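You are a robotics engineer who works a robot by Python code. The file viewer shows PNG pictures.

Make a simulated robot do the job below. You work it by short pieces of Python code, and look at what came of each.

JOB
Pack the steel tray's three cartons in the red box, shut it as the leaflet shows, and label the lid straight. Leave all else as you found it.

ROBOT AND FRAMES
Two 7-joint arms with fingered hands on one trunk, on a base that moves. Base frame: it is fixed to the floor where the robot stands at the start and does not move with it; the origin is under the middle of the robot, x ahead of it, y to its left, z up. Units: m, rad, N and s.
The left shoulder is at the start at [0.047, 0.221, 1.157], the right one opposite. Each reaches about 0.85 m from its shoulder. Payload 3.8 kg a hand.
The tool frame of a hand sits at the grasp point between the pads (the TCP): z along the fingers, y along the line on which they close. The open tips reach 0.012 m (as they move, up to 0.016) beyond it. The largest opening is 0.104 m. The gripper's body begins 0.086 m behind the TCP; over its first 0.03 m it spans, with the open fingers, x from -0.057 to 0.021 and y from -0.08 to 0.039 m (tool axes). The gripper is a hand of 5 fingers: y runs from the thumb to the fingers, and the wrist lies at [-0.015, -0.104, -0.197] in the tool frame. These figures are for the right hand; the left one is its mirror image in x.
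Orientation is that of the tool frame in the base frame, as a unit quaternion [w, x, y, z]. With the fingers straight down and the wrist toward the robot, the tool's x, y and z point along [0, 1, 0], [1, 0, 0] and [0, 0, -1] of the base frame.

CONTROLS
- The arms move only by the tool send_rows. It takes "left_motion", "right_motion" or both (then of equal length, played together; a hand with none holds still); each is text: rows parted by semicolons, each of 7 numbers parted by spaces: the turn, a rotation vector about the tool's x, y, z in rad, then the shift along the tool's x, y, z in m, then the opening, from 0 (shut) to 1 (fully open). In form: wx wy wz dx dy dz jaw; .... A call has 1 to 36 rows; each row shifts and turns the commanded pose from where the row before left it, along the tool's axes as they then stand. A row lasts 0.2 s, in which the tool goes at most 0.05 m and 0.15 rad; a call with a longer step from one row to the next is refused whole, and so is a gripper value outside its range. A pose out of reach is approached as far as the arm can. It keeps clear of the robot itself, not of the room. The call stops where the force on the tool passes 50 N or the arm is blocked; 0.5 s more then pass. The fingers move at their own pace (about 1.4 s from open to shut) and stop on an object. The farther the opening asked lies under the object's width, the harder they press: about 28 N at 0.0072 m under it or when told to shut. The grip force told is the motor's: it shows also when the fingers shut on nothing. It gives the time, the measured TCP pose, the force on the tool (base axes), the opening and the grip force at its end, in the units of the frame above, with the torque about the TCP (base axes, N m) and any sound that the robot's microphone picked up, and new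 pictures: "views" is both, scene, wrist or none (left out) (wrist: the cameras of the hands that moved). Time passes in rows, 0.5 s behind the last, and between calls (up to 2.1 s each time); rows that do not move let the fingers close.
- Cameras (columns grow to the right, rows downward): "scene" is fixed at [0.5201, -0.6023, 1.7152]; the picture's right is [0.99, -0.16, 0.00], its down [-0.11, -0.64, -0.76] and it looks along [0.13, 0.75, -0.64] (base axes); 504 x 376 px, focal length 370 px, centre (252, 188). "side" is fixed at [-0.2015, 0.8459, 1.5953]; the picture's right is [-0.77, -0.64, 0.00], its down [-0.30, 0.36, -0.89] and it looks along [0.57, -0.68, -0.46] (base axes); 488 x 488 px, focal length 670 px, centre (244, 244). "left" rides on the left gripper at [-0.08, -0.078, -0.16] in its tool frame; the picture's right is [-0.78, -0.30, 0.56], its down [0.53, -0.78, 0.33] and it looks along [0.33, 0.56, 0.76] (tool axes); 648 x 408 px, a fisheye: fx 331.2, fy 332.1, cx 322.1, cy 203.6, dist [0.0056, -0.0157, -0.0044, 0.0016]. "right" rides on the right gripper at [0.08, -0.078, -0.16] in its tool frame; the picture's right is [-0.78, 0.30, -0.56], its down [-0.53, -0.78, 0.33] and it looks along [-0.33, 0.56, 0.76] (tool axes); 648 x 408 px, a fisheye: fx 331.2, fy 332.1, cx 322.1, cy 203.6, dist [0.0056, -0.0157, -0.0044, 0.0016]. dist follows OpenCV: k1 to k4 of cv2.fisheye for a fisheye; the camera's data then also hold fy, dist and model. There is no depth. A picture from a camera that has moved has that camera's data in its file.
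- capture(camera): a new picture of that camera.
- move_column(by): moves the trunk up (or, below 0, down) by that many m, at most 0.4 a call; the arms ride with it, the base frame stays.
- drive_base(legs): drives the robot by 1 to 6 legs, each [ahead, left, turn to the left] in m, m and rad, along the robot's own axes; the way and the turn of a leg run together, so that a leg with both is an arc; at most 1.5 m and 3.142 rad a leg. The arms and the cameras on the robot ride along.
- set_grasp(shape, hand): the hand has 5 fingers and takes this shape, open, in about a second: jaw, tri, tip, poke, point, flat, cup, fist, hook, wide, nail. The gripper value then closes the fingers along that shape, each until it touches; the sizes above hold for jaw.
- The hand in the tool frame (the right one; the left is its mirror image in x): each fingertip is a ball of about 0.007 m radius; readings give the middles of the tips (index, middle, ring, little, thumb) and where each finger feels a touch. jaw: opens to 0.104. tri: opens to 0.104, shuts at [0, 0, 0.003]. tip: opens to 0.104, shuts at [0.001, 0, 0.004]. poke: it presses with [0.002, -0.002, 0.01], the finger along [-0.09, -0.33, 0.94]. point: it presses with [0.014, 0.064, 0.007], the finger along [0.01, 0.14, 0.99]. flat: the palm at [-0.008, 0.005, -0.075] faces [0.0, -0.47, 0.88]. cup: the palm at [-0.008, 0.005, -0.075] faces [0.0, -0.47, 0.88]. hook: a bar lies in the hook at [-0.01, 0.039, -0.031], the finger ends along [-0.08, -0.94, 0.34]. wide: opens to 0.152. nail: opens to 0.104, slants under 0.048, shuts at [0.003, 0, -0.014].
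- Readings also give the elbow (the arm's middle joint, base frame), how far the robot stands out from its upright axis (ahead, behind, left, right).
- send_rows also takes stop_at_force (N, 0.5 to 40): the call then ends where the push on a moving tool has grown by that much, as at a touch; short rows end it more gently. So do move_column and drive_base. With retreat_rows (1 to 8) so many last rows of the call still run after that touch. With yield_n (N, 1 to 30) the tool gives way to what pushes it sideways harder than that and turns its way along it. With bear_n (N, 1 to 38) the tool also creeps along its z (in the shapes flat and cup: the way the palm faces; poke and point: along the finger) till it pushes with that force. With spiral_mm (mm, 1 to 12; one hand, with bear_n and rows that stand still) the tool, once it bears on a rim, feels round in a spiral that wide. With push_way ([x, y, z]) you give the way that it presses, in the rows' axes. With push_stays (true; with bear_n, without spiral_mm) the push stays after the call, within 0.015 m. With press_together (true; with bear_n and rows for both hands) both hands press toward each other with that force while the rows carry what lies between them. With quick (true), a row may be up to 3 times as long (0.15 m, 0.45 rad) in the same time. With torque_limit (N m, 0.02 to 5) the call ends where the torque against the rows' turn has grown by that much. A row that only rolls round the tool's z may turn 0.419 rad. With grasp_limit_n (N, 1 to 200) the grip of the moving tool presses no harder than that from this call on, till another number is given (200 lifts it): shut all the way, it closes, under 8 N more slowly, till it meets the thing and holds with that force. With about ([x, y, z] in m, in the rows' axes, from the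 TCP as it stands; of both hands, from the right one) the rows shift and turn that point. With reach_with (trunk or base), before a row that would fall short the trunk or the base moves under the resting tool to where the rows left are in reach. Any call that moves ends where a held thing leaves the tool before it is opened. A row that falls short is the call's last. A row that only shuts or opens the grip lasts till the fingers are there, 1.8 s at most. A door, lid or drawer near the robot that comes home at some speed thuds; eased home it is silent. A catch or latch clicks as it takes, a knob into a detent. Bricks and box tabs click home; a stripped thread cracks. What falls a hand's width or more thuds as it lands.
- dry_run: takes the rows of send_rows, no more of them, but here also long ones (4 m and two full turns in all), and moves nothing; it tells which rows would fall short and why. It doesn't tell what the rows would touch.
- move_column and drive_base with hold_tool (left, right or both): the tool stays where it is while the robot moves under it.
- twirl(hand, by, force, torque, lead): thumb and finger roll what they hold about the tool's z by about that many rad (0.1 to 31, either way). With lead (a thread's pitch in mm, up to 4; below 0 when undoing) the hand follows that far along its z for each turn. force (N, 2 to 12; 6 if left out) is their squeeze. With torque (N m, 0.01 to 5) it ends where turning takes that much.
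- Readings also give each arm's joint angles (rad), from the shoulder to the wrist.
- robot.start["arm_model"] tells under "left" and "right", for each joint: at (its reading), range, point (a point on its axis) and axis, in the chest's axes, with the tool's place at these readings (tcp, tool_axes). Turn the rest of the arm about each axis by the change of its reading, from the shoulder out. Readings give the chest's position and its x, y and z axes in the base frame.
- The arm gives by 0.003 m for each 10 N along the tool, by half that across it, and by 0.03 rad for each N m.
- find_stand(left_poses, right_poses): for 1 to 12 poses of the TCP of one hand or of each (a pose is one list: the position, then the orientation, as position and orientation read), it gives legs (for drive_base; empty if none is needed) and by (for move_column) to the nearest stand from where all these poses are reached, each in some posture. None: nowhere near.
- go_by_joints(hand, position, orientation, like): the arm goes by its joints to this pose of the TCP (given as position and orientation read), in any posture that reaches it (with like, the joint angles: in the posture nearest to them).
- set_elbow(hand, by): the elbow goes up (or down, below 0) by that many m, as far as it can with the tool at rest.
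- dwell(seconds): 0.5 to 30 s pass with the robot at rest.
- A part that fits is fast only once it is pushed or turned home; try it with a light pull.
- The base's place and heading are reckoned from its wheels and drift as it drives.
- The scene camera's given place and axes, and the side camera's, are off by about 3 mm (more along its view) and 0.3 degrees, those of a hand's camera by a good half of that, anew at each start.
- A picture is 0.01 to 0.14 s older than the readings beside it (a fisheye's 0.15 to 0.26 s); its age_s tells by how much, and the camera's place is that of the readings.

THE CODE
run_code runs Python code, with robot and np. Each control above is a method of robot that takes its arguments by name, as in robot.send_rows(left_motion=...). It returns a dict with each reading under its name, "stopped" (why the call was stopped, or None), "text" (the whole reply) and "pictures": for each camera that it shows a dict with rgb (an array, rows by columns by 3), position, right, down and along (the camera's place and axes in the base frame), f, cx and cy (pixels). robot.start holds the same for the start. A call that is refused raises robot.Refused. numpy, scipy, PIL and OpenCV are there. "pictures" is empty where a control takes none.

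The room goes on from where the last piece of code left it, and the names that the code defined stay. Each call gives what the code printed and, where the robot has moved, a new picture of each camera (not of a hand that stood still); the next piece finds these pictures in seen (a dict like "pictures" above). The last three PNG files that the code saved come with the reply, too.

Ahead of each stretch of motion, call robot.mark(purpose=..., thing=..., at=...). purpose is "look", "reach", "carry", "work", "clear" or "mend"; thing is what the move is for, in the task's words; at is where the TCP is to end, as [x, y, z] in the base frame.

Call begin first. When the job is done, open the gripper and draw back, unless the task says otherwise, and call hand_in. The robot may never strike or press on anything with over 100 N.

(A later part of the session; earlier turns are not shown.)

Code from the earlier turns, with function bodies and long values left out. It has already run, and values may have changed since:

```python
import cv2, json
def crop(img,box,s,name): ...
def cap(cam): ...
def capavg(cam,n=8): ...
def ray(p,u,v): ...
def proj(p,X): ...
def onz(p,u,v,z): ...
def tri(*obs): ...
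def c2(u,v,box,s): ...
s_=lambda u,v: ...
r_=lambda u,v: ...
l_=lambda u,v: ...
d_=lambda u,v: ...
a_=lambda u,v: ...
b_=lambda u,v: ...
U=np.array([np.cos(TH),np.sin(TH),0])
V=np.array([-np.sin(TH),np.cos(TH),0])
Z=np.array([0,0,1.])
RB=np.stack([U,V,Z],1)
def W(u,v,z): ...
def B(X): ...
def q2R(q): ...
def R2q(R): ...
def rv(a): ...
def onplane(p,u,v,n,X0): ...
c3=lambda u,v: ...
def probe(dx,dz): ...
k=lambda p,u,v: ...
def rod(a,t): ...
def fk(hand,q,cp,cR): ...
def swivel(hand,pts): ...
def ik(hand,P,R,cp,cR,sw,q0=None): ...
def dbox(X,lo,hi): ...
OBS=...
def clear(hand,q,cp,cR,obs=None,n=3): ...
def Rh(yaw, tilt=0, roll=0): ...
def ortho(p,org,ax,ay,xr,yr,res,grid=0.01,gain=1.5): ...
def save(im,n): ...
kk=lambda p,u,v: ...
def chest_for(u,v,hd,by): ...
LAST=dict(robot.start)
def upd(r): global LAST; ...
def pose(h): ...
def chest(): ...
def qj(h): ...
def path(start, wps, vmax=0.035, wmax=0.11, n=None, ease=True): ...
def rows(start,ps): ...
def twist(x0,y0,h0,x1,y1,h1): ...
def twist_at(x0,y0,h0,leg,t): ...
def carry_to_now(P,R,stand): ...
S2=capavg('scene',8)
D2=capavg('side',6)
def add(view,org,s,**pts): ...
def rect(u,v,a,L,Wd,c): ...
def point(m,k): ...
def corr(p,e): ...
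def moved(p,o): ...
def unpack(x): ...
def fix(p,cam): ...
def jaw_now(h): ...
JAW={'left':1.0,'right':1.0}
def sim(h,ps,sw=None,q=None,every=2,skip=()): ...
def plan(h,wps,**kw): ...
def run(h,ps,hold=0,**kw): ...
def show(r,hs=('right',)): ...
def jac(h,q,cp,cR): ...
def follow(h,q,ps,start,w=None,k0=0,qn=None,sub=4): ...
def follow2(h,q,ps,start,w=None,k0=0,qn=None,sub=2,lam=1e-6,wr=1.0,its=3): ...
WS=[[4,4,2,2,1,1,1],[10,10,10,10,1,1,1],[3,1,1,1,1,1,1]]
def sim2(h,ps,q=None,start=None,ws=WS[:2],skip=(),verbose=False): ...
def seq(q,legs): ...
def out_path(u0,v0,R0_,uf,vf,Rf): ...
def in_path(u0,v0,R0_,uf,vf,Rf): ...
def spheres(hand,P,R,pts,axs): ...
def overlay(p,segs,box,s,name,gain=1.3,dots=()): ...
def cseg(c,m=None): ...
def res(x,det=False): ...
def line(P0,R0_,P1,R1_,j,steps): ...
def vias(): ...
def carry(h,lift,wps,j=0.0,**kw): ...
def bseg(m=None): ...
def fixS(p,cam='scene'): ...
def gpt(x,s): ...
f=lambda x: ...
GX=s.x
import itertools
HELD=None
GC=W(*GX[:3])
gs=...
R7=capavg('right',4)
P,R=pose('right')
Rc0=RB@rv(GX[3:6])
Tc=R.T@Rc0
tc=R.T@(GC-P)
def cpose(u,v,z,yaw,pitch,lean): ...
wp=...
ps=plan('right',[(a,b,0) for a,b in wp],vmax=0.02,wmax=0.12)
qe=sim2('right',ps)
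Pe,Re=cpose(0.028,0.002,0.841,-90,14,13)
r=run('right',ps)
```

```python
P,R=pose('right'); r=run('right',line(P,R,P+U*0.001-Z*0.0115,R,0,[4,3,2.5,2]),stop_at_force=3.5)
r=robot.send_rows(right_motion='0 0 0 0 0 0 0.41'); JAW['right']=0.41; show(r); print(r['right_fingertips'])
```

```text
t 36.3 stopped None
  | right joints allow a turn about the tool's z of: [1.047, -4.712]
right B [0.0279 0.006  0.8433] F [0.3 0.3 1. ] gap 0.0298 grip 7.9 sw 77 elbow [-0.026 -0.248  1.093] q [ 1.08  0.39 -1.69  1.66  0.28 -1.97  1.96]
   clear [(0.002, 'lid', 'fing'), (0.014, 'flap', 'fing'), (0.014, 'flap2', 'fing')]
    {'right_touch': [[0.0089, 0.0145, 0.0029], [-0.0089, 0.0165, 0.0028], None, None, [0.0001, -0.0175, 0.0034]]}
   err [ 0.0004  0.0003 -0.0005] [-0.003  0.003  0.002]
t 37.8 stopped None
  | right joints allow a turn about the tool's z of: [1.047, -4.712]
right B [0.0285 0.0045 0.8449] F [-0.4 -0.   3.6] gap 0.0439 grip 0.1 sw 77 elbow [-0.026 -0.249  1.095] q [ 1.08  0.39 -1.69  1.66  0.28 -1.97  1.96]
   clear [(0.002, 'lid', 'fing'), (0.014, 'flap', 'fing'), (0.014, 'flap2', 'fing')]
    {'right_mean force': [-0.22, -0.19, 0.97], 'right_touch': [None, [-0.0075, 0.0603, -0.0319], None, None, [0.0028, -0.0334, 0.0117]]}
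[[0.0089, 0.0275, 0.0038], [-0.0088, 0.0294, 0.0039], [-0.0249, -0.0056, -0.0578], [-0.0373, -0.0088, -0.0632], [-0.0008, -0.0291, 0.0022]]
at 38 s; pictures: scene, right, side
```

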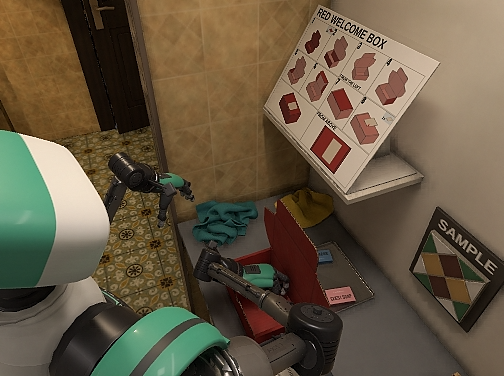

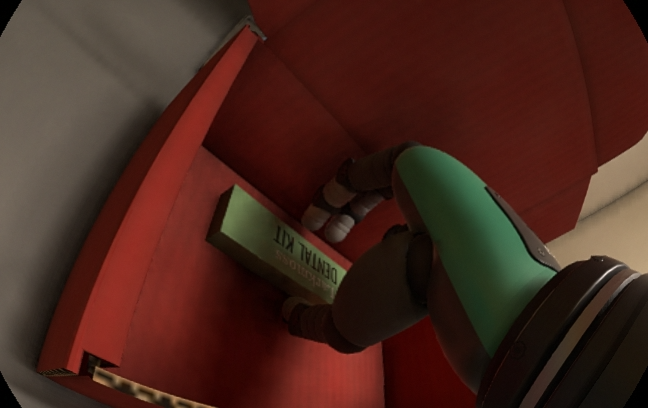

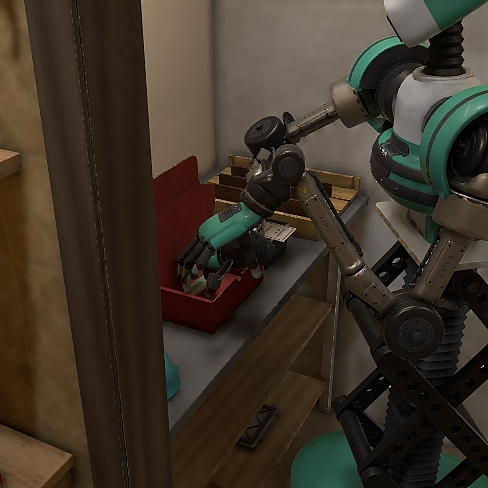

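```python
def spheres(hand,P,R,pts,axs):
    S=[];N=[]
    def add(n,a,b,r,k=6):
        for t in np.linspace(0,1,k): S.append(np.r_[a+(b-a)*t,r]); N.append(n)
    add('upper',pts[1],pts[3],0.04); add('elbow',pts[3]-axs[3]*0.025,pts[3]+axs[3]*0.025,0.052,3); add('fore',pts[3],pts[5],0.03,14)
    add('wrist',pts[5]-axs[5]*0.025,pts[5]+axs[5]*0.025,0.033,3)
    sx=1 if hand=='right' else -1
    T=lambda x,y,z:P+R@np.array([sx*x,y,z])
    add('flange',T(-0.015,-0.075,-0.155),T(-0.015,-0.06,-0.135),0.042,2); add('cam',T(0.04,-0.08,-0.16),T(0.08,-0.082,-0.166),0.022,3)
    for x in (0.003,-0.038): add('palm',T(x,-0.04,-0.115),T(x,0.02,-0.075),0.02,4)
    add('fing',T(-0.008,0.03,-0.07),T(-0.008,0.05,-0.032),0.011,3); add('fing',T(0.009,0.03,-0.07),T(0.009,0.042,-0.032),0.011,3); add('fing',T(-0.028,0.028,-0.03),T(-0.044,0.024,-0.04),0.011,2)
    add('thumb',T(0,-0.022,-0.075),T(0,-0.028,-0.04),0.016,3)
    if HELD is not None: add('held',T(HELD[0],0,0.003),T(HELD[1],0,0.003),HELD[2],6)
    return np.array(S),N
P,R=pose('right'); Rp=Rh(80,0.5,3)
wp=[(P+Z*0.03-U*0.008,R,0.41),(W(-0.008,0.0,0.94),Rh(15,7,-3),0.41)]+[(a,b,0.41) for a,b in vias()[::-1][:4]]+[(W(0.203,-0.125,0.935),Rh(82,1,3),0.5),(W(0.203,-0.063,0.866),Rp,0.57)]
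ps=plan('right',wp,vmax=0.038,wmax=0.125); print(len(ps)); sim2('right',ps[2:],q=follow2('right',qj('right'),ps[:2],pose('right'),w=WS[0])[-1])
t=robot.dry_run(right_motion=rows(pose('right'),ps))['text']; print(t)
for (p,r,j),q in zip(ps,follow2('right',qj('right'),ps,pose('right'),w=WS[0])): print(B(p).round(3),q.round(2),clear('right',q,*chest(),n=1))
```

```text
29
  sim right sw 76 76 93 93 q2max 1.76 q4 1.28 2.43 q6 -2.01 miss 0.002 [(0.01, 'flap', 'fing', 0), (0.01, 'flap2', 'fing', 0), (0.011, 'lid', 'fing', 0)]
  sim right sw 77 77 95 95 q2max 1.75 q4 1.28 2.43 q6 -2.01 miss 0.002 [(0.01, 'flap', 'fing', 0), (0.01, 'flap2', 'fing', 0), (0.011, 'lid', 'fing', 0)]
every row is in reach
right fingertips at the last pose, as now bent (base frame): [[0.84, -0.038, 0.862], [0.858, -0.035, 0.861], [0.879, -0.07, 0.921], [0.892, -0.071, 0.926], [0.853, -0.094, 0.862]]
[0.023 0.005 0.867] [ 1.1   0.4  -1.66  1.72  0.29 -2.01  1.94] [(-0.002, 'lid', 'fing')]
[0.015 0.004 0.89 ] [ 1.13  0.42 -1.64  1.8   0.32 -2.01  1.93] [(0.006, 'flap', 'fing')]
[0.007 0.004 0.907] [ 1.15  0.5  -1.62  1.93  0.34 -2.01  1.89] [(0.01, 'flap', 'fing')]
[-0.001  0.003  0.922] [ 1.17  0.6  -1.59  2.07  0.36 -1.92  1.84] [(0.014, 'flap', 'fing')]
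[-0.006  0.001  0.935] [ 1.18  0.7  -1.56  2.17  0.39 -1.8   1.77] [(0.018, 'flap', 'fing')]
[-0.011 -0.002  0.949] [ 1.2   0.78 -1.53  2.25  0.44 -1.7   1.69] [(0.022, 'flap', 'fing')]
[-0.015 -0.004  0.962] [ 1.21  0.86 -1.5   2.3   0.49 -1.6   1.6 ] [(0.025, 'flap', 'fing')]
[-0.018 -0.007  0.974] [ 1.22  0.94 -1.47  2.35  0.55 -1.49  1.5 ] [(0.03, 'flap', 'fing')]
[-0.022 -0.011  0.986] [ 1.23  1.02 -1.43  2.39  0.63 -1.37  1.39] [(0.032, 'lid', 'palm')]
[-0.025 -0.016  0.998] [ 1.25  1.11 -1.4   2.41  0.72 -1.25  1.27] [(0.031, 'lid', 'palm')]
[-0.028 -0.023  1.01 ] [ 1.26  1.19 -1.37  2.42  0.84 -1.13  1.12] [(0.03, 'lid', 'palm')]
[-0.03  -0.031  1.022] [ 1.27  1.26 -1.33  2.43  0.99 -1.03  0.95] [(0.029, 'lid', 'palm')]
[-0.031 -0.054  1.036] [ 1.28  1.38 -1.29  2.43  1.22 -0.93  0.67] [(0.027, 'lid', 'palm')]
[-0.028 -0.088  1.051] [ 1.29  1.52 -1.26  2.42  1.53 -0.88  0.31] [(0.026, 'lid', 'palm')]
[-0.022 -0.122  1.062] [ 1.3   1.63 -1.23  2.38  1.78 -0.92 -0.  ] [(0.026, 'lid', 'palm')]
[-0.011 -0.146  1.067] [ 1.31  1.7  -1.22  2.35  1.88 -0.96 -0.15] [(0.028, 'lid', 'fing')]
[ 0.013 -0.168  1.068] [ 1.31  1.74 -1.22  2.29  1.93 -0.98 -0.27] [(0.029, 'lid', 'fing')]
[ 0.046 -0.189  1.069] [ 1.32  1.76 -1.23  2.2   1.97 -1.   -0.39] [(0.029, 'lid', 'fing')]
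[ 0.08  -0.204  1.07 ] [ 1.32  1.74 -1.23  2.1   1.99 -1.03 -0.49] [(0.048, 'lid', 'fing')]
[ 0.114 -0.209  1.064] [ 1.31  1.68 -1.24  1.99  1.99 -1.03 -0.57] [(0.064, 'lid', 'fing')]
[ 0.15  -0.208  1.045] [ 1.3   1.6  -1.26  1.85  1.98 -1.01 -0.67] [(0.082, 'flap2', 'fing')]
[ 0.173 -0.202  1.023] [ 1.28  1.53 -1.29  1.75  1.98 -0.98 -0.74] [(0.092, 'flap2', 'fing')]
[ 0.182 -0.186  1.001] [ 1.27  1.46 -1.32  1.69  1.96 -0.95 -0.76] [(0.095, 'flap2', 'fing')]
[ 0.192 -0.163  0.975] [ 1.25  1.36 -1.35  1.6   1.96 -0.92 -0.76] [(0.101, 'flap', 'thumb')]
[ 0.2   -0.137  0.949] [ 1.24  1.25 -1.38  1.5   1.95 -0.89 -0.77] [(0.096, 'lid', 'cam')]
[ 0.205 -0.114  0.923] [ 1.23  1.16 -1.41  1.42  1.95 -0.85 -0.78] [(0.071, 'flap', 'cam')]
[ 0.206 -0.091  0.897] [ 1.21  1.07 -1.44  1.35  1.93 -0.8  -0.77] [(0.045, 'flap2', 'cam')]
[ 0.204 -0.072  0.876] [ 1.2   1.01 -1.46  1.3   1.91 -0.75 -0.74] [(0.028, 'flap2', 'cam')]
[ 0.203 -0.063  0.866] [ 1.19  0.97 -1.47  1.28  1.9  -0.73 -0.73] [(0.023, 'flap2', 'cam')]
at 38 s; pictures: scene, side
```

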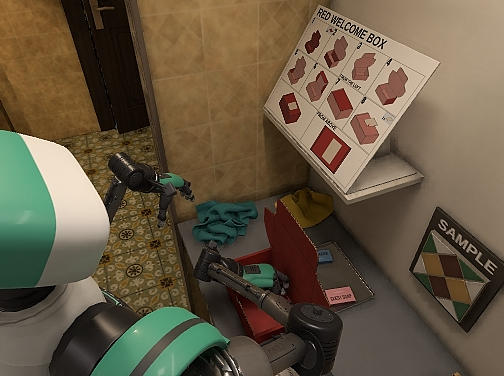

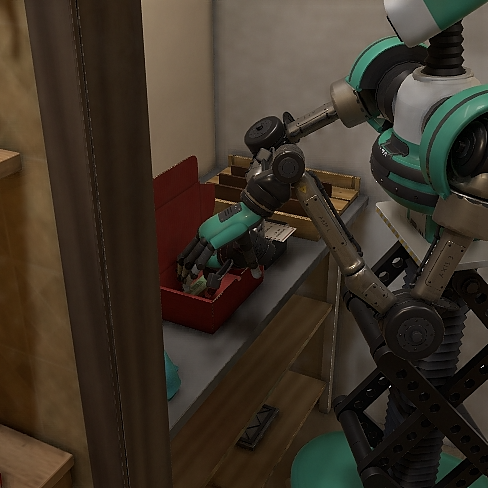

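```python
S8=capavg('scene',6); D8=capavg('side',6)
def lseg(du=0):
    a=[W(0.0715+du,v,z) for v,z in [(-0.1,1.105),(0.102,1.105)]]; b=[W(0.0715+du,v,z) for v,z in [(-0.167,1.012),(-0.1,1.042),(0.102,1.042),(0.168,1.012)]]
    return [(a[0],a[1]),(b[0],b[1]),(b[1],b[2]),(b[2],b[3])]
a=overlay(fixS(S8),bseg()+lseg(),(210,185,340,360),6,None,gain=1.6); b=overlay(fixS(S2),bseg()+lseg(),(210,185,340,360),6,None,gain=1.6); save(np.hstack([b,a]),'a.png')
a=overlay(fixS(D8,'side'),bseg()+lseg(),(150,145,275,345),6,None,gain=1.6); b=overlay(fixS(D2,'side'),bseg()+lseg(),(150,145,275,345),6,None,gain=1.6); save(np.hstack([b,a]),'b.png')
```

```text
at 38 s; pictures: a.png, b.png
```

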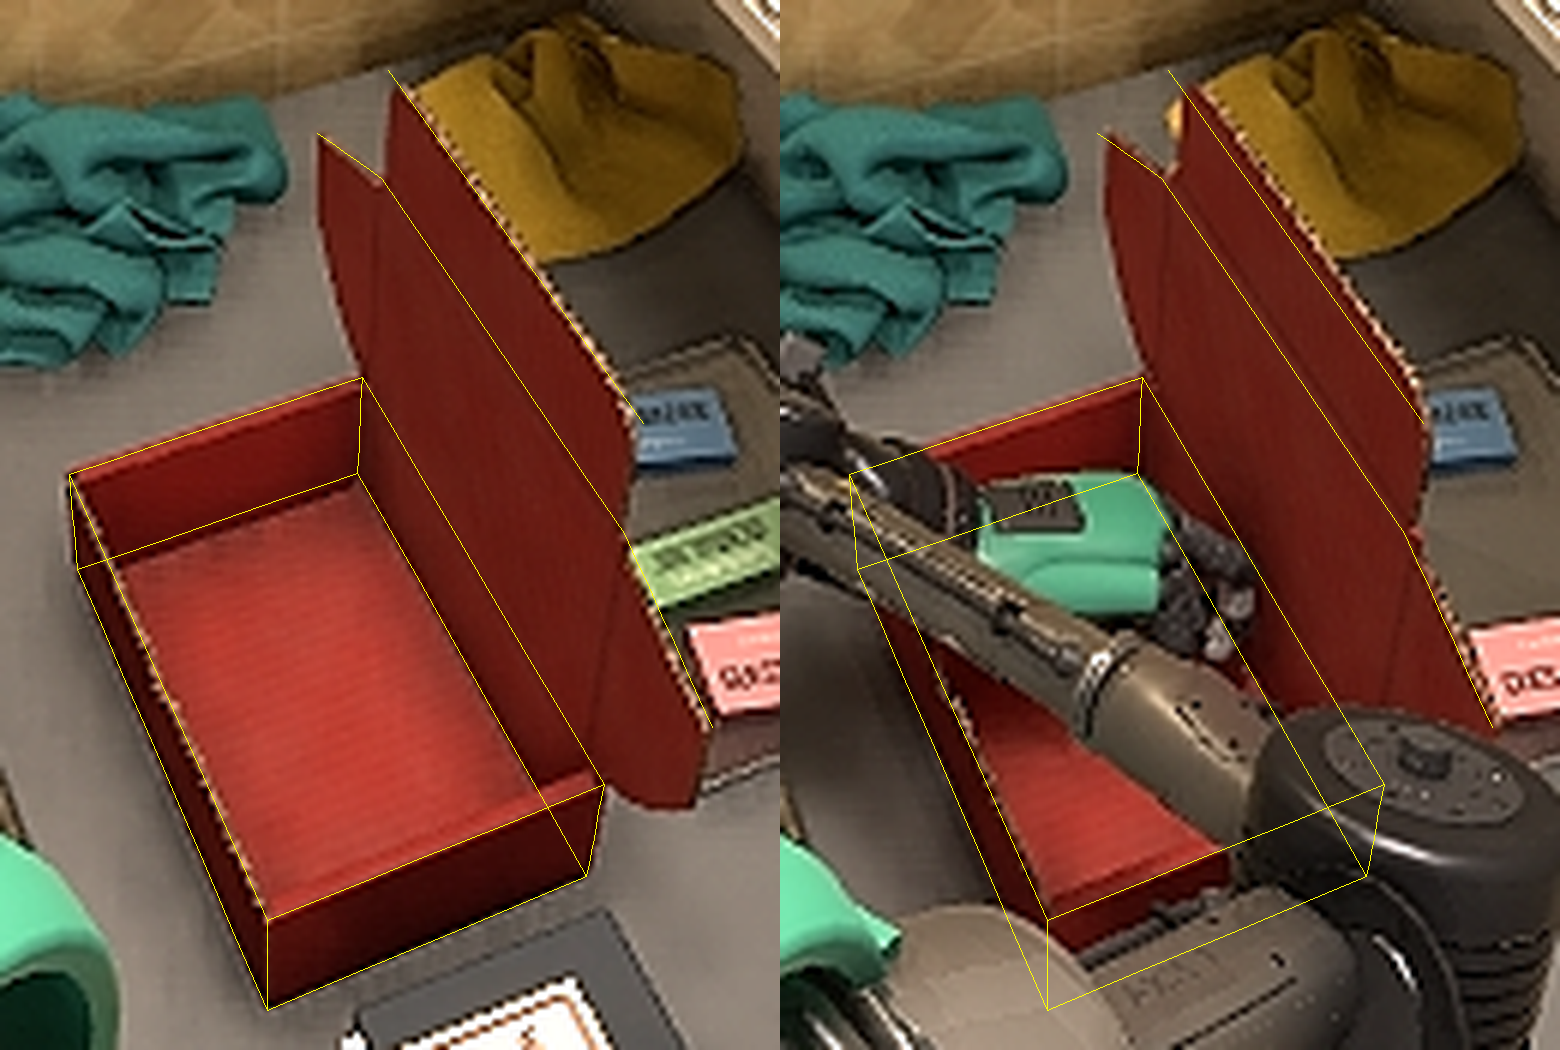

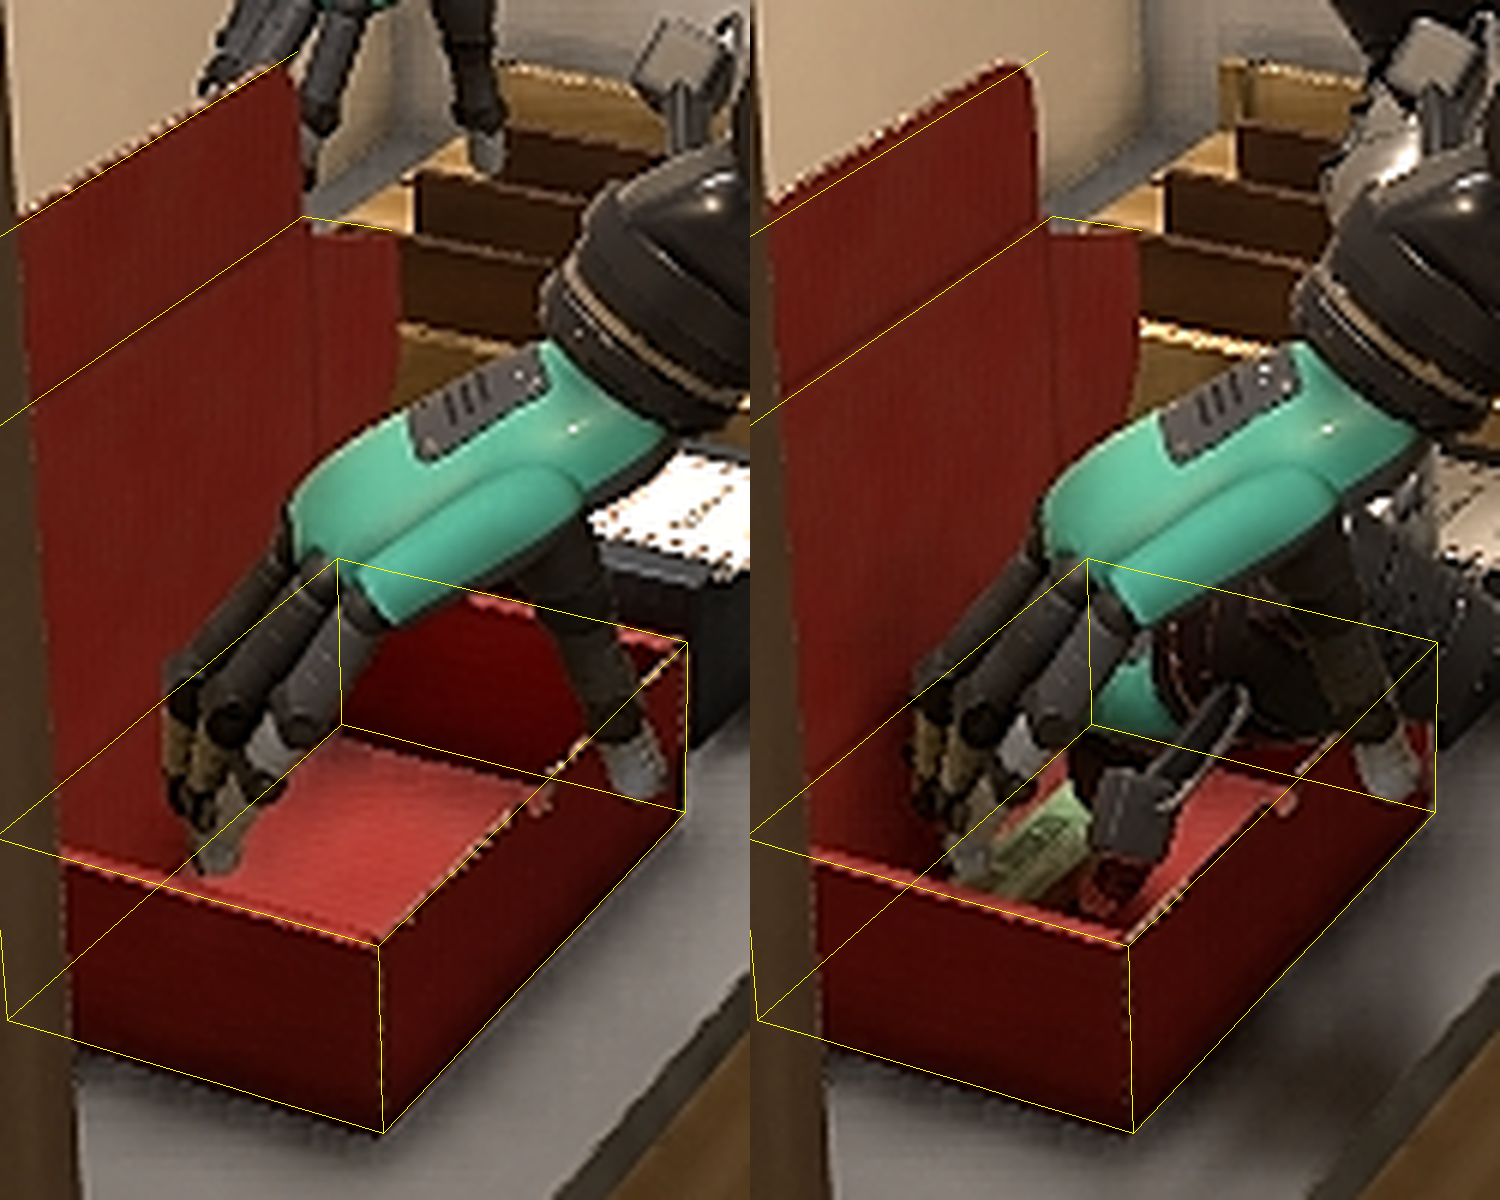

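```python
for k_ in('lid','flap','flap2','front','sideR','sideL'):
    OBS[k_][0][0]+=0.004; OBS[k_][1][0]+=0.004
wp[0]=(P+Z*0.028-U*0.012,R,0.41); wp[-1]=(W(0.204,-0.065,0.864),Rp,0.57)
ps=plan('right',wp,vmax=0.038,wmax=0.125)
robot.mark(purpose='reach',thing='pink carton',at=W(0.203,-0.06,0.837).tolist())
r=run('right',ps); print(r['right_fingertips'])
R9=capavg('right',6); P,R=pose('right')
overlay(fix(R9,'right'),cseg('p')+cseg('b'),(130,60,430,380),3.6,'a.png',dots=[P+R@np.array(t) for t in LAST['right_fingertips']])
save(ortho(fix(R9,'right'),W(0,0,0.831),U,-V,(0.11,0.3),(-0.13,0.13),0.00025,gain=1.5),'b.png')
```

```text
t 44.1 stopped None
  | right joints allow a turn about the tool's z of: [0.175, -0.873]
right B [ 0.2026 -0.0656  0.8615] F [-0.4 -0.5  0. ] gap 0.0594 grip 0.0 sw 105 elbow [ 0.01  -0.396  1.195] q [ 1.41  0.97 -1.81  1.29  2.12 -0.63 -0.8 ]
   clear [(0.018, 'flap2', 'cam'), (0.022, 'flap', 'cam'), (0.03, 'lid', 'cam')]
   err [-0.0014 -0.0006 -0.0025] [-0.007  0.001  0.003]
[[0.009, 0.0371, 0.0045], [-0.0094, 0.037, 0.0046], [-0.0247, -0.0074, -0.0554], [-0.0367, -0.0081, -0.0604], [0.0002, -0.0387, 0.0026]]
at 44 s; pictures: scene, right, side, a.png, b.png
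```

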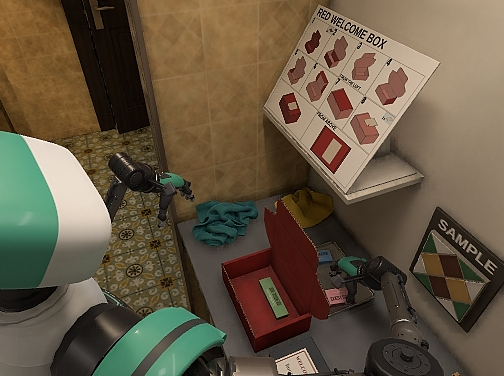

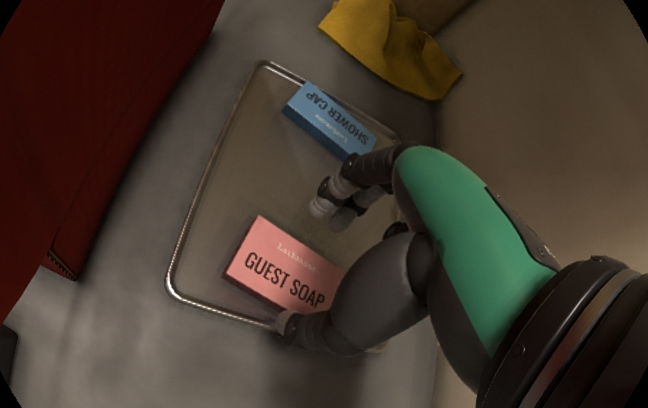

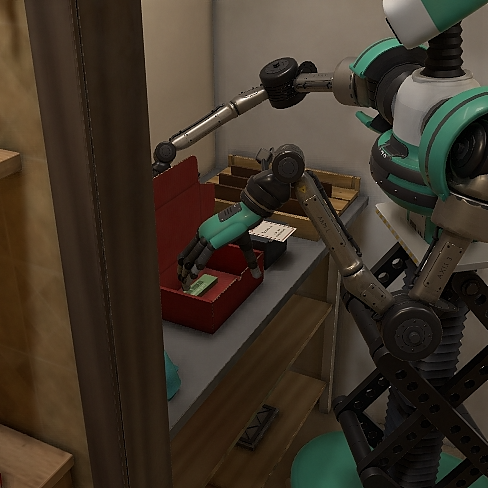

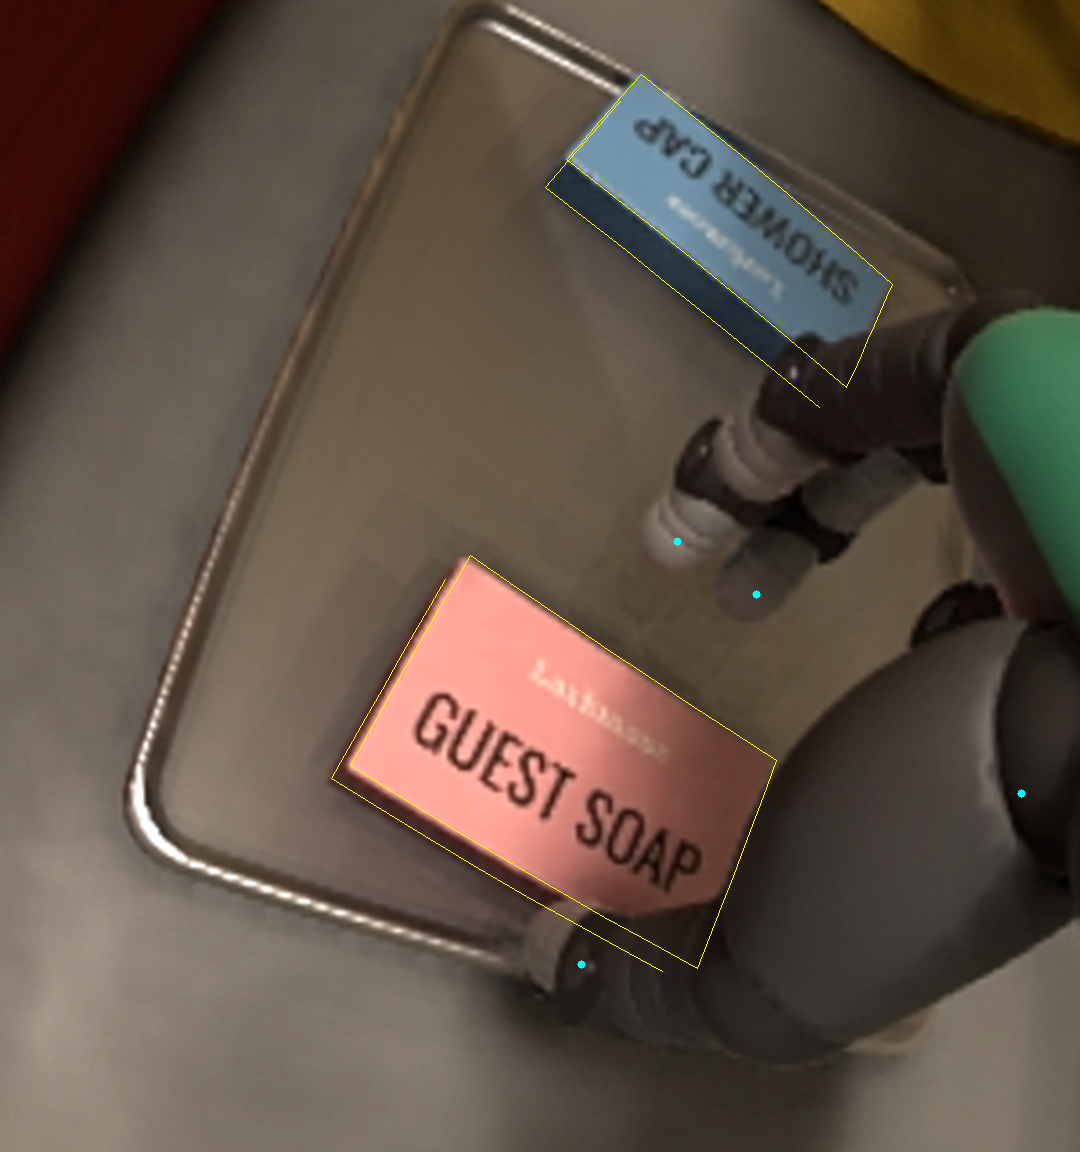

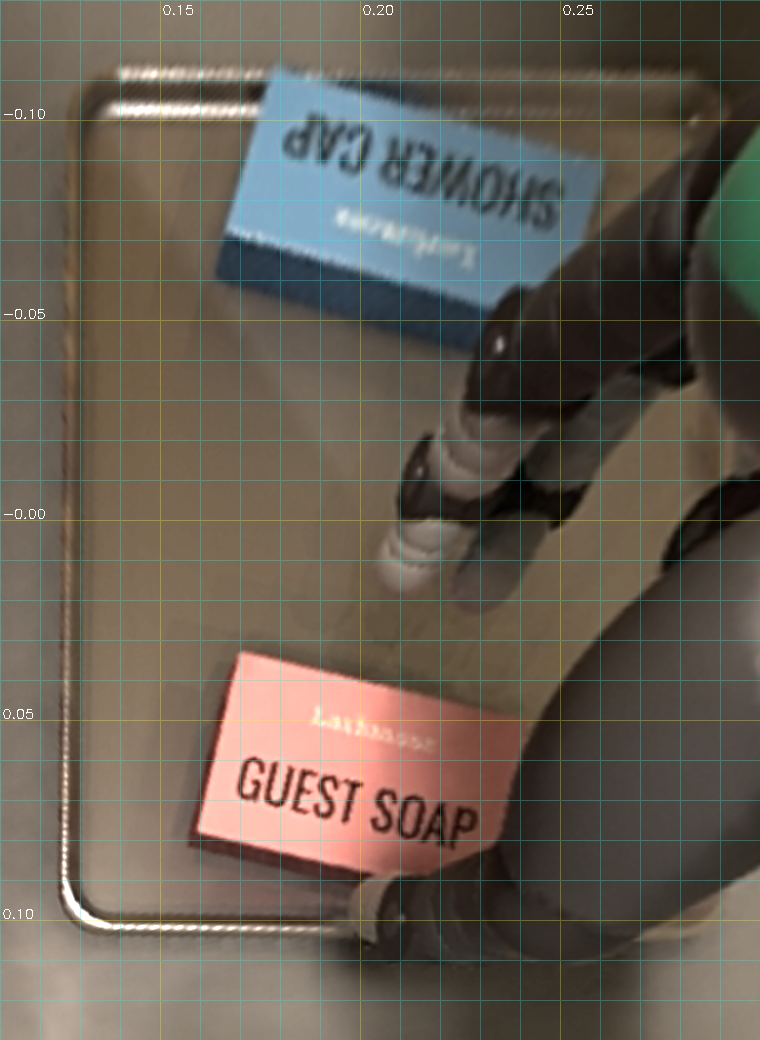

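```python
Rp=Rh(79,-1,2.5)
P,R=pose('right')
ps=[(W(0.2025,-0.0645,0.853),Rh(79.5,0,3),0.5),(W(0.202,-0.0635,0.847),Rp,0.5),(W(0.202,-0.060,0.8438),Rp,0.5),(W(0.2025,-0.0555,0.8428),Rp,0.5),(W(0.2025,-0.0548,0.8405),Rp,0.5),(W(0.2025,-0.0548,0.8385),Rp,0.5),(W(0.2025,-0.0548,0.837),Rp,0.5),(W(0.2025,-0.0548,0.836),Rp,0.5)]
r=run('right',ps,stop_at_force=3.5); print(r['right_fingertips'])
P,R=pose('right'); print([B(P+R@np.array(t)).round(4) for t in LAST['right_fingertips']])
```

```text
t 46.1 stopped None
  | right joints allow a turn about the tool's z of: [0.175, -0.698]
right B [ 0.2037 -0.0547  0.837 ] F [ 1.1 -0.3  0.6] gap 0.0527 grip 0.0 sw 106 elbow [ 0.015 -0.381  1.183] q [ 1.38  0.91 -1.82  1.23  2.09 -0.58 -0.76]
   clear [(0.016, 'flap', 'cam'), (0.016, 'flap2', 'cam'), (0.02, 'lid', 'cam')]
   err [0.0012 0.0001 0.001 ] [ 0.004  0.001 -0.007]
[[0.0091, 0.0332, 0.0037], [-0.0088, 0.0333, 0.0043], [-0.0252, -0.007, -0.055], [-0.0363, -0.0074, -0.0607], [0.0006, -0.0341, 0.003]]
[array([ 0.2012, -0.0203,  0.8333]), array([ 0.2187, -0.0238,  0.8319]), array([ 0.2295, -0.0663,  0.8909]), array([ 0.2405, -0.0689,  0.8961]), array([ 0.1962, -0.088 ,  0.8345])]
at 46 s; pictures: scene, right, side
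```

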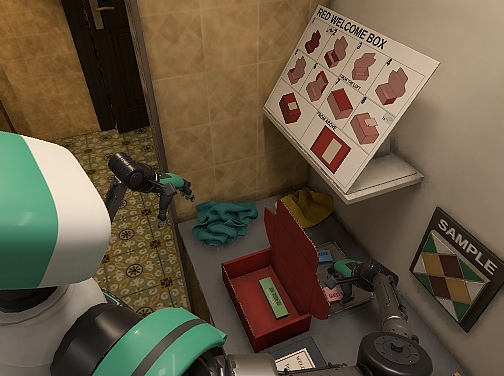

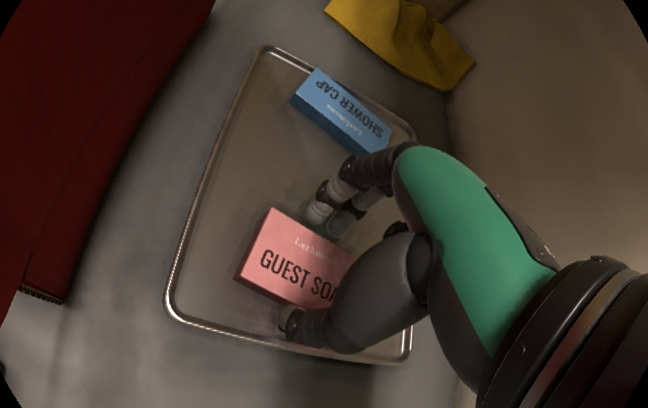

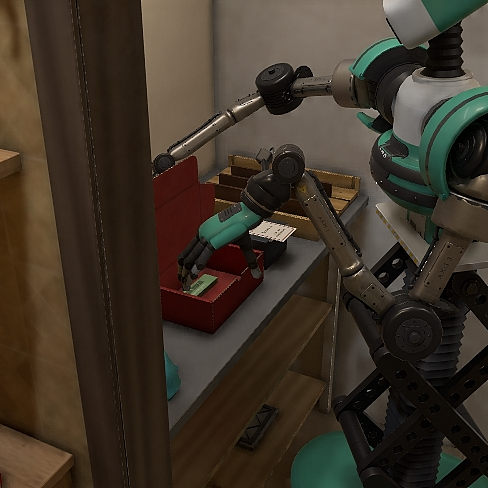

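```python
P,R=pose('right'); Rn=R@rv([-np.radians(1.3),0,0])
r=run('right',[(P-Z*0.0007,Rn,0.5),(P-Z*0.0007,Rn,0.0)],grasp_limit_n=8); print(r['right_fingertips'])
P,R=pose('right'); print([B(P+R@np.array(t)).round(4) for t in LAST['right_fingertips']])
RA=capavg('right',4); crop(np.clip(RA['rgb']*1.5,0,255).astype(np.uint8),(210,160,400,350),5.5,'a.png')
```

```text
t 47.6 stopped None
  | right joints allow a turn about the tool's z of: [0.175, -0.698]
right B [ 0.2017 -0.0536  0.8368] F [-0.4 -0.6  0.2] gap 0.0412 grip 7.3 sw 105 elbow [ 0.009 -0.384  1.182] q [ 1.36  0.92 -1.81  1.24  2.1  -0.56 -0.79]
   clear [(0.014, 'flap', 'cam'), (0.014, 'flap2', 'cam'), (0.02, 'lid', 'cam')]
    {'right_touch': [[0.009, 0.0217, 0.0043], [-0.0092, 0.0209, 0.0039], None, None, [-0.0002, -0.0229, 0.0028]]}
   err [-0.002   0.0011  0.0005] [-0.003 -0.004  0.001]
[[0.0079, 0.0271, 0.0034], [-0.0082, 0.0275, 0.0045], [-0.0249, -0.0067, -0.0593], [-0.0362, -0.008, -0.0659], [0.0009, -0.0291, 0.0029]]
[array([ 0.1992, -0.0254,  0.8339]), array([ 0.215 , -0.0282,  0.8322]), array([ 0.227 , -0.0659,  0.895 ]), array([ 0.238 , -0.0695,  0.9011]), array([ 0.1949, -0.0819,  0.8337])]
at 48 s; pictures: scene, right, side, a.png
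```

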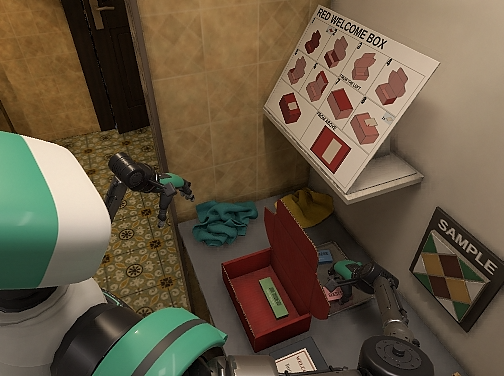

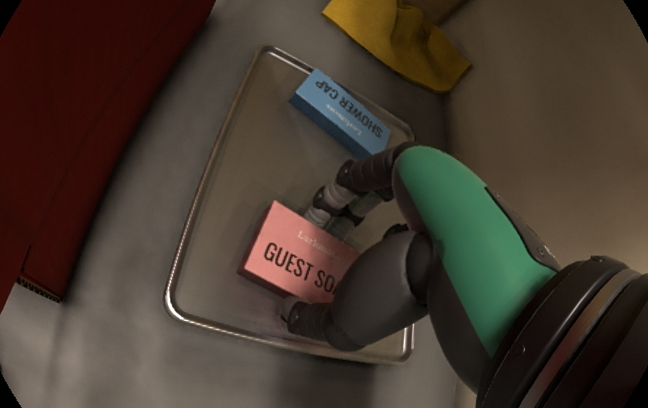

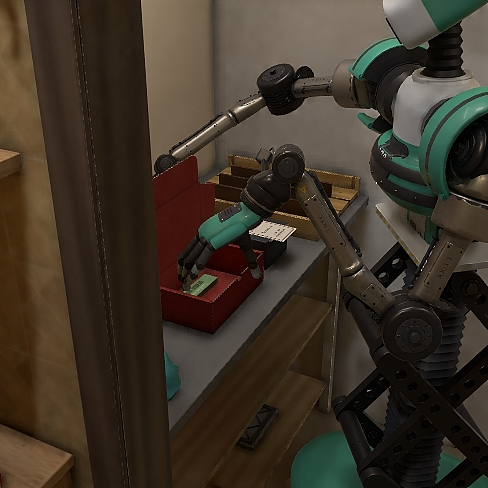

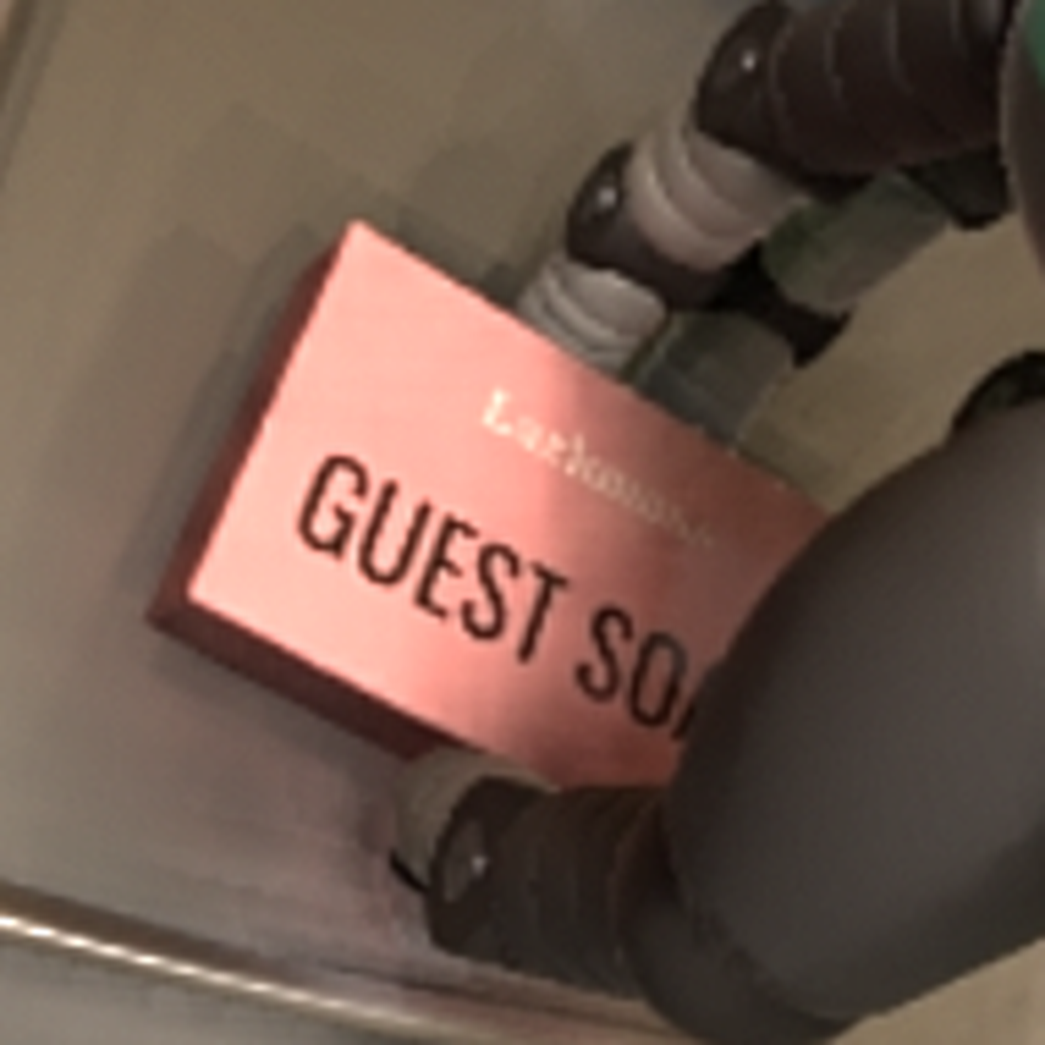

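```python
robot.mark(purpose='carry',thing='pink carton',at=W(-0.014,-0.04,0.845).tolist())
P,R=pose('right'); ps=[(P+Z*d+U*du,R,0) for d,du in [(0.004,0),(0.012,0.0005),(0.023,0.001),(0.03,0.002)]]
r=run('right',ps); print(r['right_fingertips'])
RBp=capavg('right',4)
def patch_shift(a,b,box):
    g=lambda p:cv2.cvtColor(p['rgb'][box[1]:box[3],box[0]:box[2]],cv2.COLOR_RGB2GRAY).astype(np.float32)
    A,Bq=g(a),g(b); Wm=np.eye(2,3,dtype=np.float32)
    cc,Wm=cv2.findTransformECC(A,Bq,Wm,cv2.MOTION_TRANSLATION,(3,200,1e-6),None,1); return round(cc,3),Wm[:,2].round(2)
print(patch_shift(RA,RBp,(258,238,325,288)))
```

```text
t 48.9 stopped None
  | right joints allow a turn about the tool's z of: [0.175, -0.873]
right B [ 0.2045 -0.055   0.8659] F [ 0.6 -1.1 -0.1] gap 0.0402 grip 7.4 sw 105 elbow [ 0.011 -0.391  1.2  ] q [ 1.44  0.95 -1.84  1.29  2.08 -0.6  -0.74]
   clear [(0.017, 'flap2', 'cam'), (0.021, 'flap', 'cam'), (0.022, 'lid', 'cam')]
    {'right_touch': [[0.0087, 0.0222, 0.0037], [-0.0089, 0.0217, 0.0041], None, None, [0.0004, -0.0227, 0.003]]}
   err [ 0.0009 -0.0014 -0.0009] [ 0.    -0.002 -0.   ]
[[0.0094, 0.027, 0.0049], [-0.0082, 0.0275, 0.0045], [-0.0252, -0.0053, -0.0649], [-0.0368, -0.0051, -0.072], [0.0009, -0.0291, 0.0029]]
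(0.971, array([0.43, 0.45], dtype=float32))
at 49 s; pictures: scene, right, side
```

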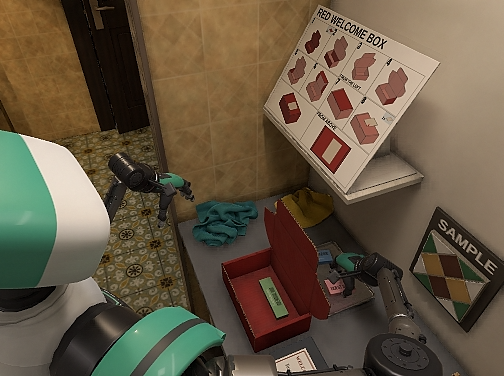

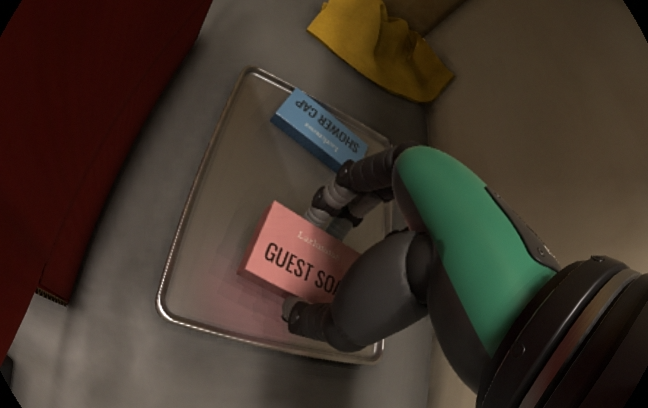

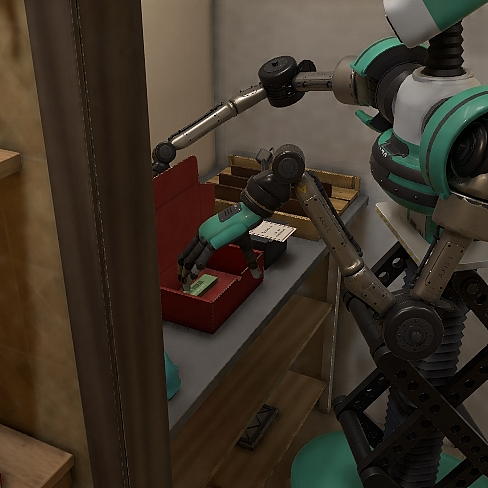

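```python
RC=capavg('right',4); print(patch_shift(RA,RC,(258,238,325,288)), robot.capture(camera='right').get('t'))
save(np.hstack([overlay(p,[],(210,160,400,350),4,None,gain=1.5) for p in (RA,RC)]),'a.png')
S9=capavg('scene',6); save(ortho(fixS(S9),W(0,0,0.84),-V,-U,(-0.13,0.13),(-0.09,0.09),0.00025,gain=1.6),'b.png')
```

```text
(0.971, array([0.43, 0.46], dtype=float32)) None
at 49 s; pictures: a.png, b.png
```

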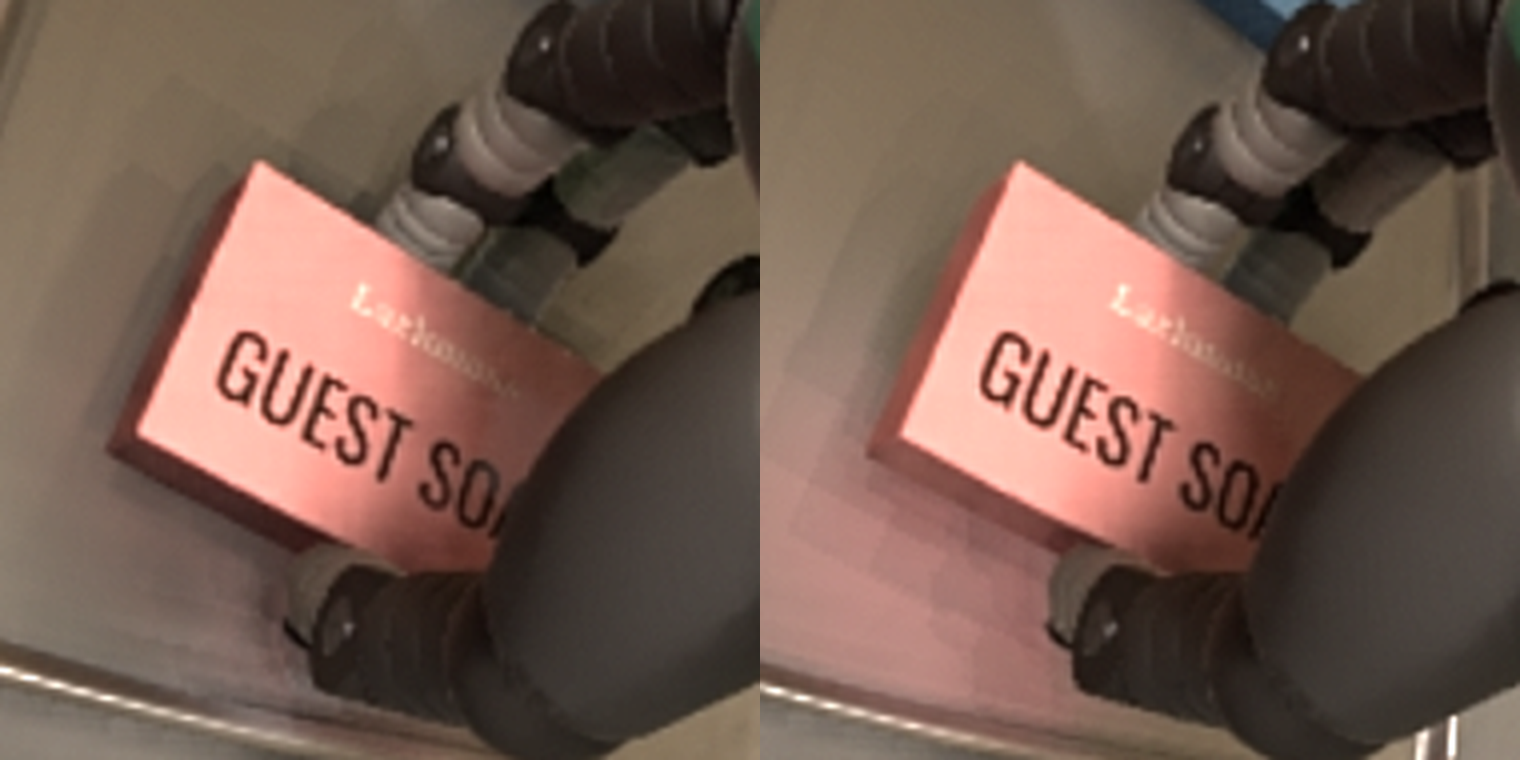

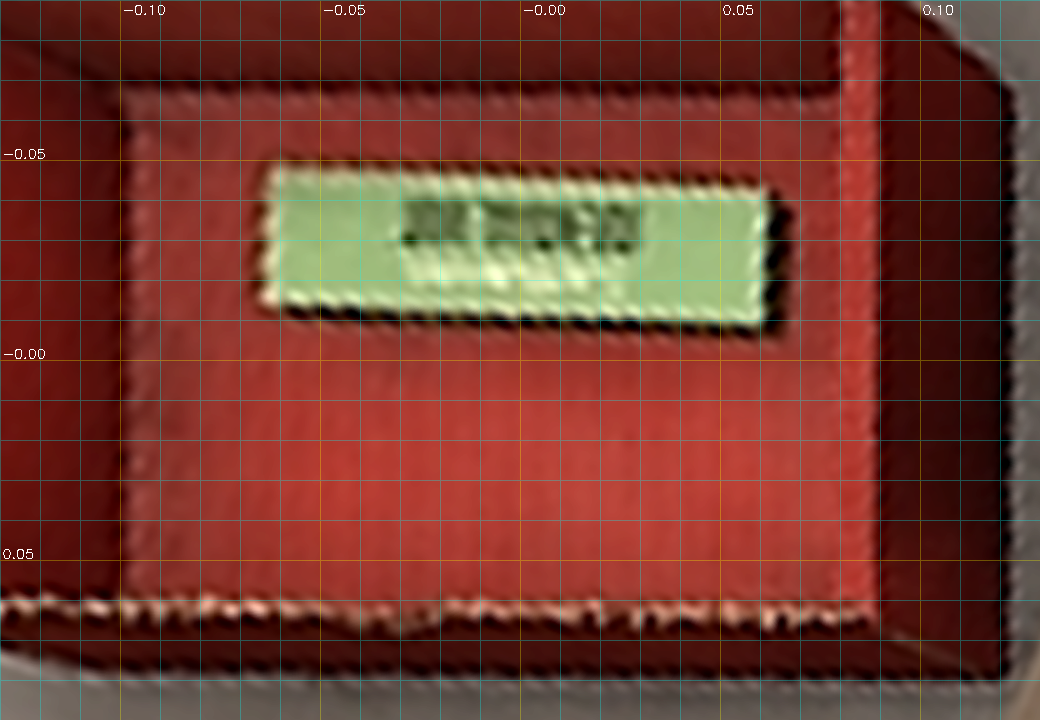

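```python
HELD=(-0.015,0.02,0.023)
Rpl=Rh(-1.5,1,2)
wp=[(W(0.203,-0.125,0.935),Rh(82,1,3))]+vias()[1:]+[(W(-0.022,0.025,0.96),Rh(15,4,3)),(W(-0.018,0.041,0.9),Rh(0,2,2)),(W(-0.0235,0.042,0.858),Rpl)]
ps=plan('right',[(a,b,0) for a,b in wp],vmax=0.034,wmax=0.11); print(len(ps)); sim2('right',ps,skip=('table',))
t=robot.dry_run(right_motion=rows(pose('right'),ps))['text']; print(t)
if t.startswith('every'):
    robot.mark(purpose='carry',thing='pink carton',at=W(-0.024,0.042,0.84).tolist())
    r=run('right',ps); print(r['right_fingertips'])
```

```text
28
  sim right sw 104 88 104 90 q2max 1.75 q4 1.33 2.44 q6 -1.69 miss 0.0 [(-0.0, 'front', 'thumb', 27), (0.021, 'sideL', 'held', 26), (0.024, 'flap2', 'cam', 0)]
  sim right sw 104 87 104 91 q2max 1.75 q4 1.33 2.44 q6 -1.68 miss 0.0 [(-0.0, 'front', 'thumb', 27), (0.021, 'sideL', 'held', 26), (0.024, 'flap2', 'cam', 0)]
every row is in reach
right fingertips at the last pose, as now bent (base frame): [[0.632, -0.001, 0.857], [0.636, -0.018, 0.856], [0.607, -0.043, 0.924], [0.61, -0.055, 0.93], [0.579, -0.021, 0.857]]
t 54.8 stopped None
  | right joints allow a turn about the tool's z of: [1.047, -1.745]
right B [-0.0232  0.042   0.8596] F [-0.4  0.2 -0.5] gap 0.0392 grip 8.4 sw 86 elbow [ 0.006 -0.26   1.149] q [ 1.29  0.49 -1.79  1.89  0.59 -1.66  2.18]
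   clear [(0.001, 'front', 'thumb'), (0.009, 'table', 'held'), (0.02, 'sideL', 'held')]
    {'right_touch': [[0.0089, 0.0208, 0.004], [-0.0082, 0.0219, 0.0039], None, None, [-0.0003, -0.0233, 0.0029]]}
   err [ 0.0003 -0.      0.0016] [-0.     0.002  0.   ]
[[0.0091, 0.0263, 0.0034], [-0.0084, 0.0274, 0.0034], [-0.0256, -0.0042, -0.0653], [-0.0368, -0.0051, -0.072], [0.0009, -0.0291, 0.0029]]
at 55 s; pictures: scene, right, side
```

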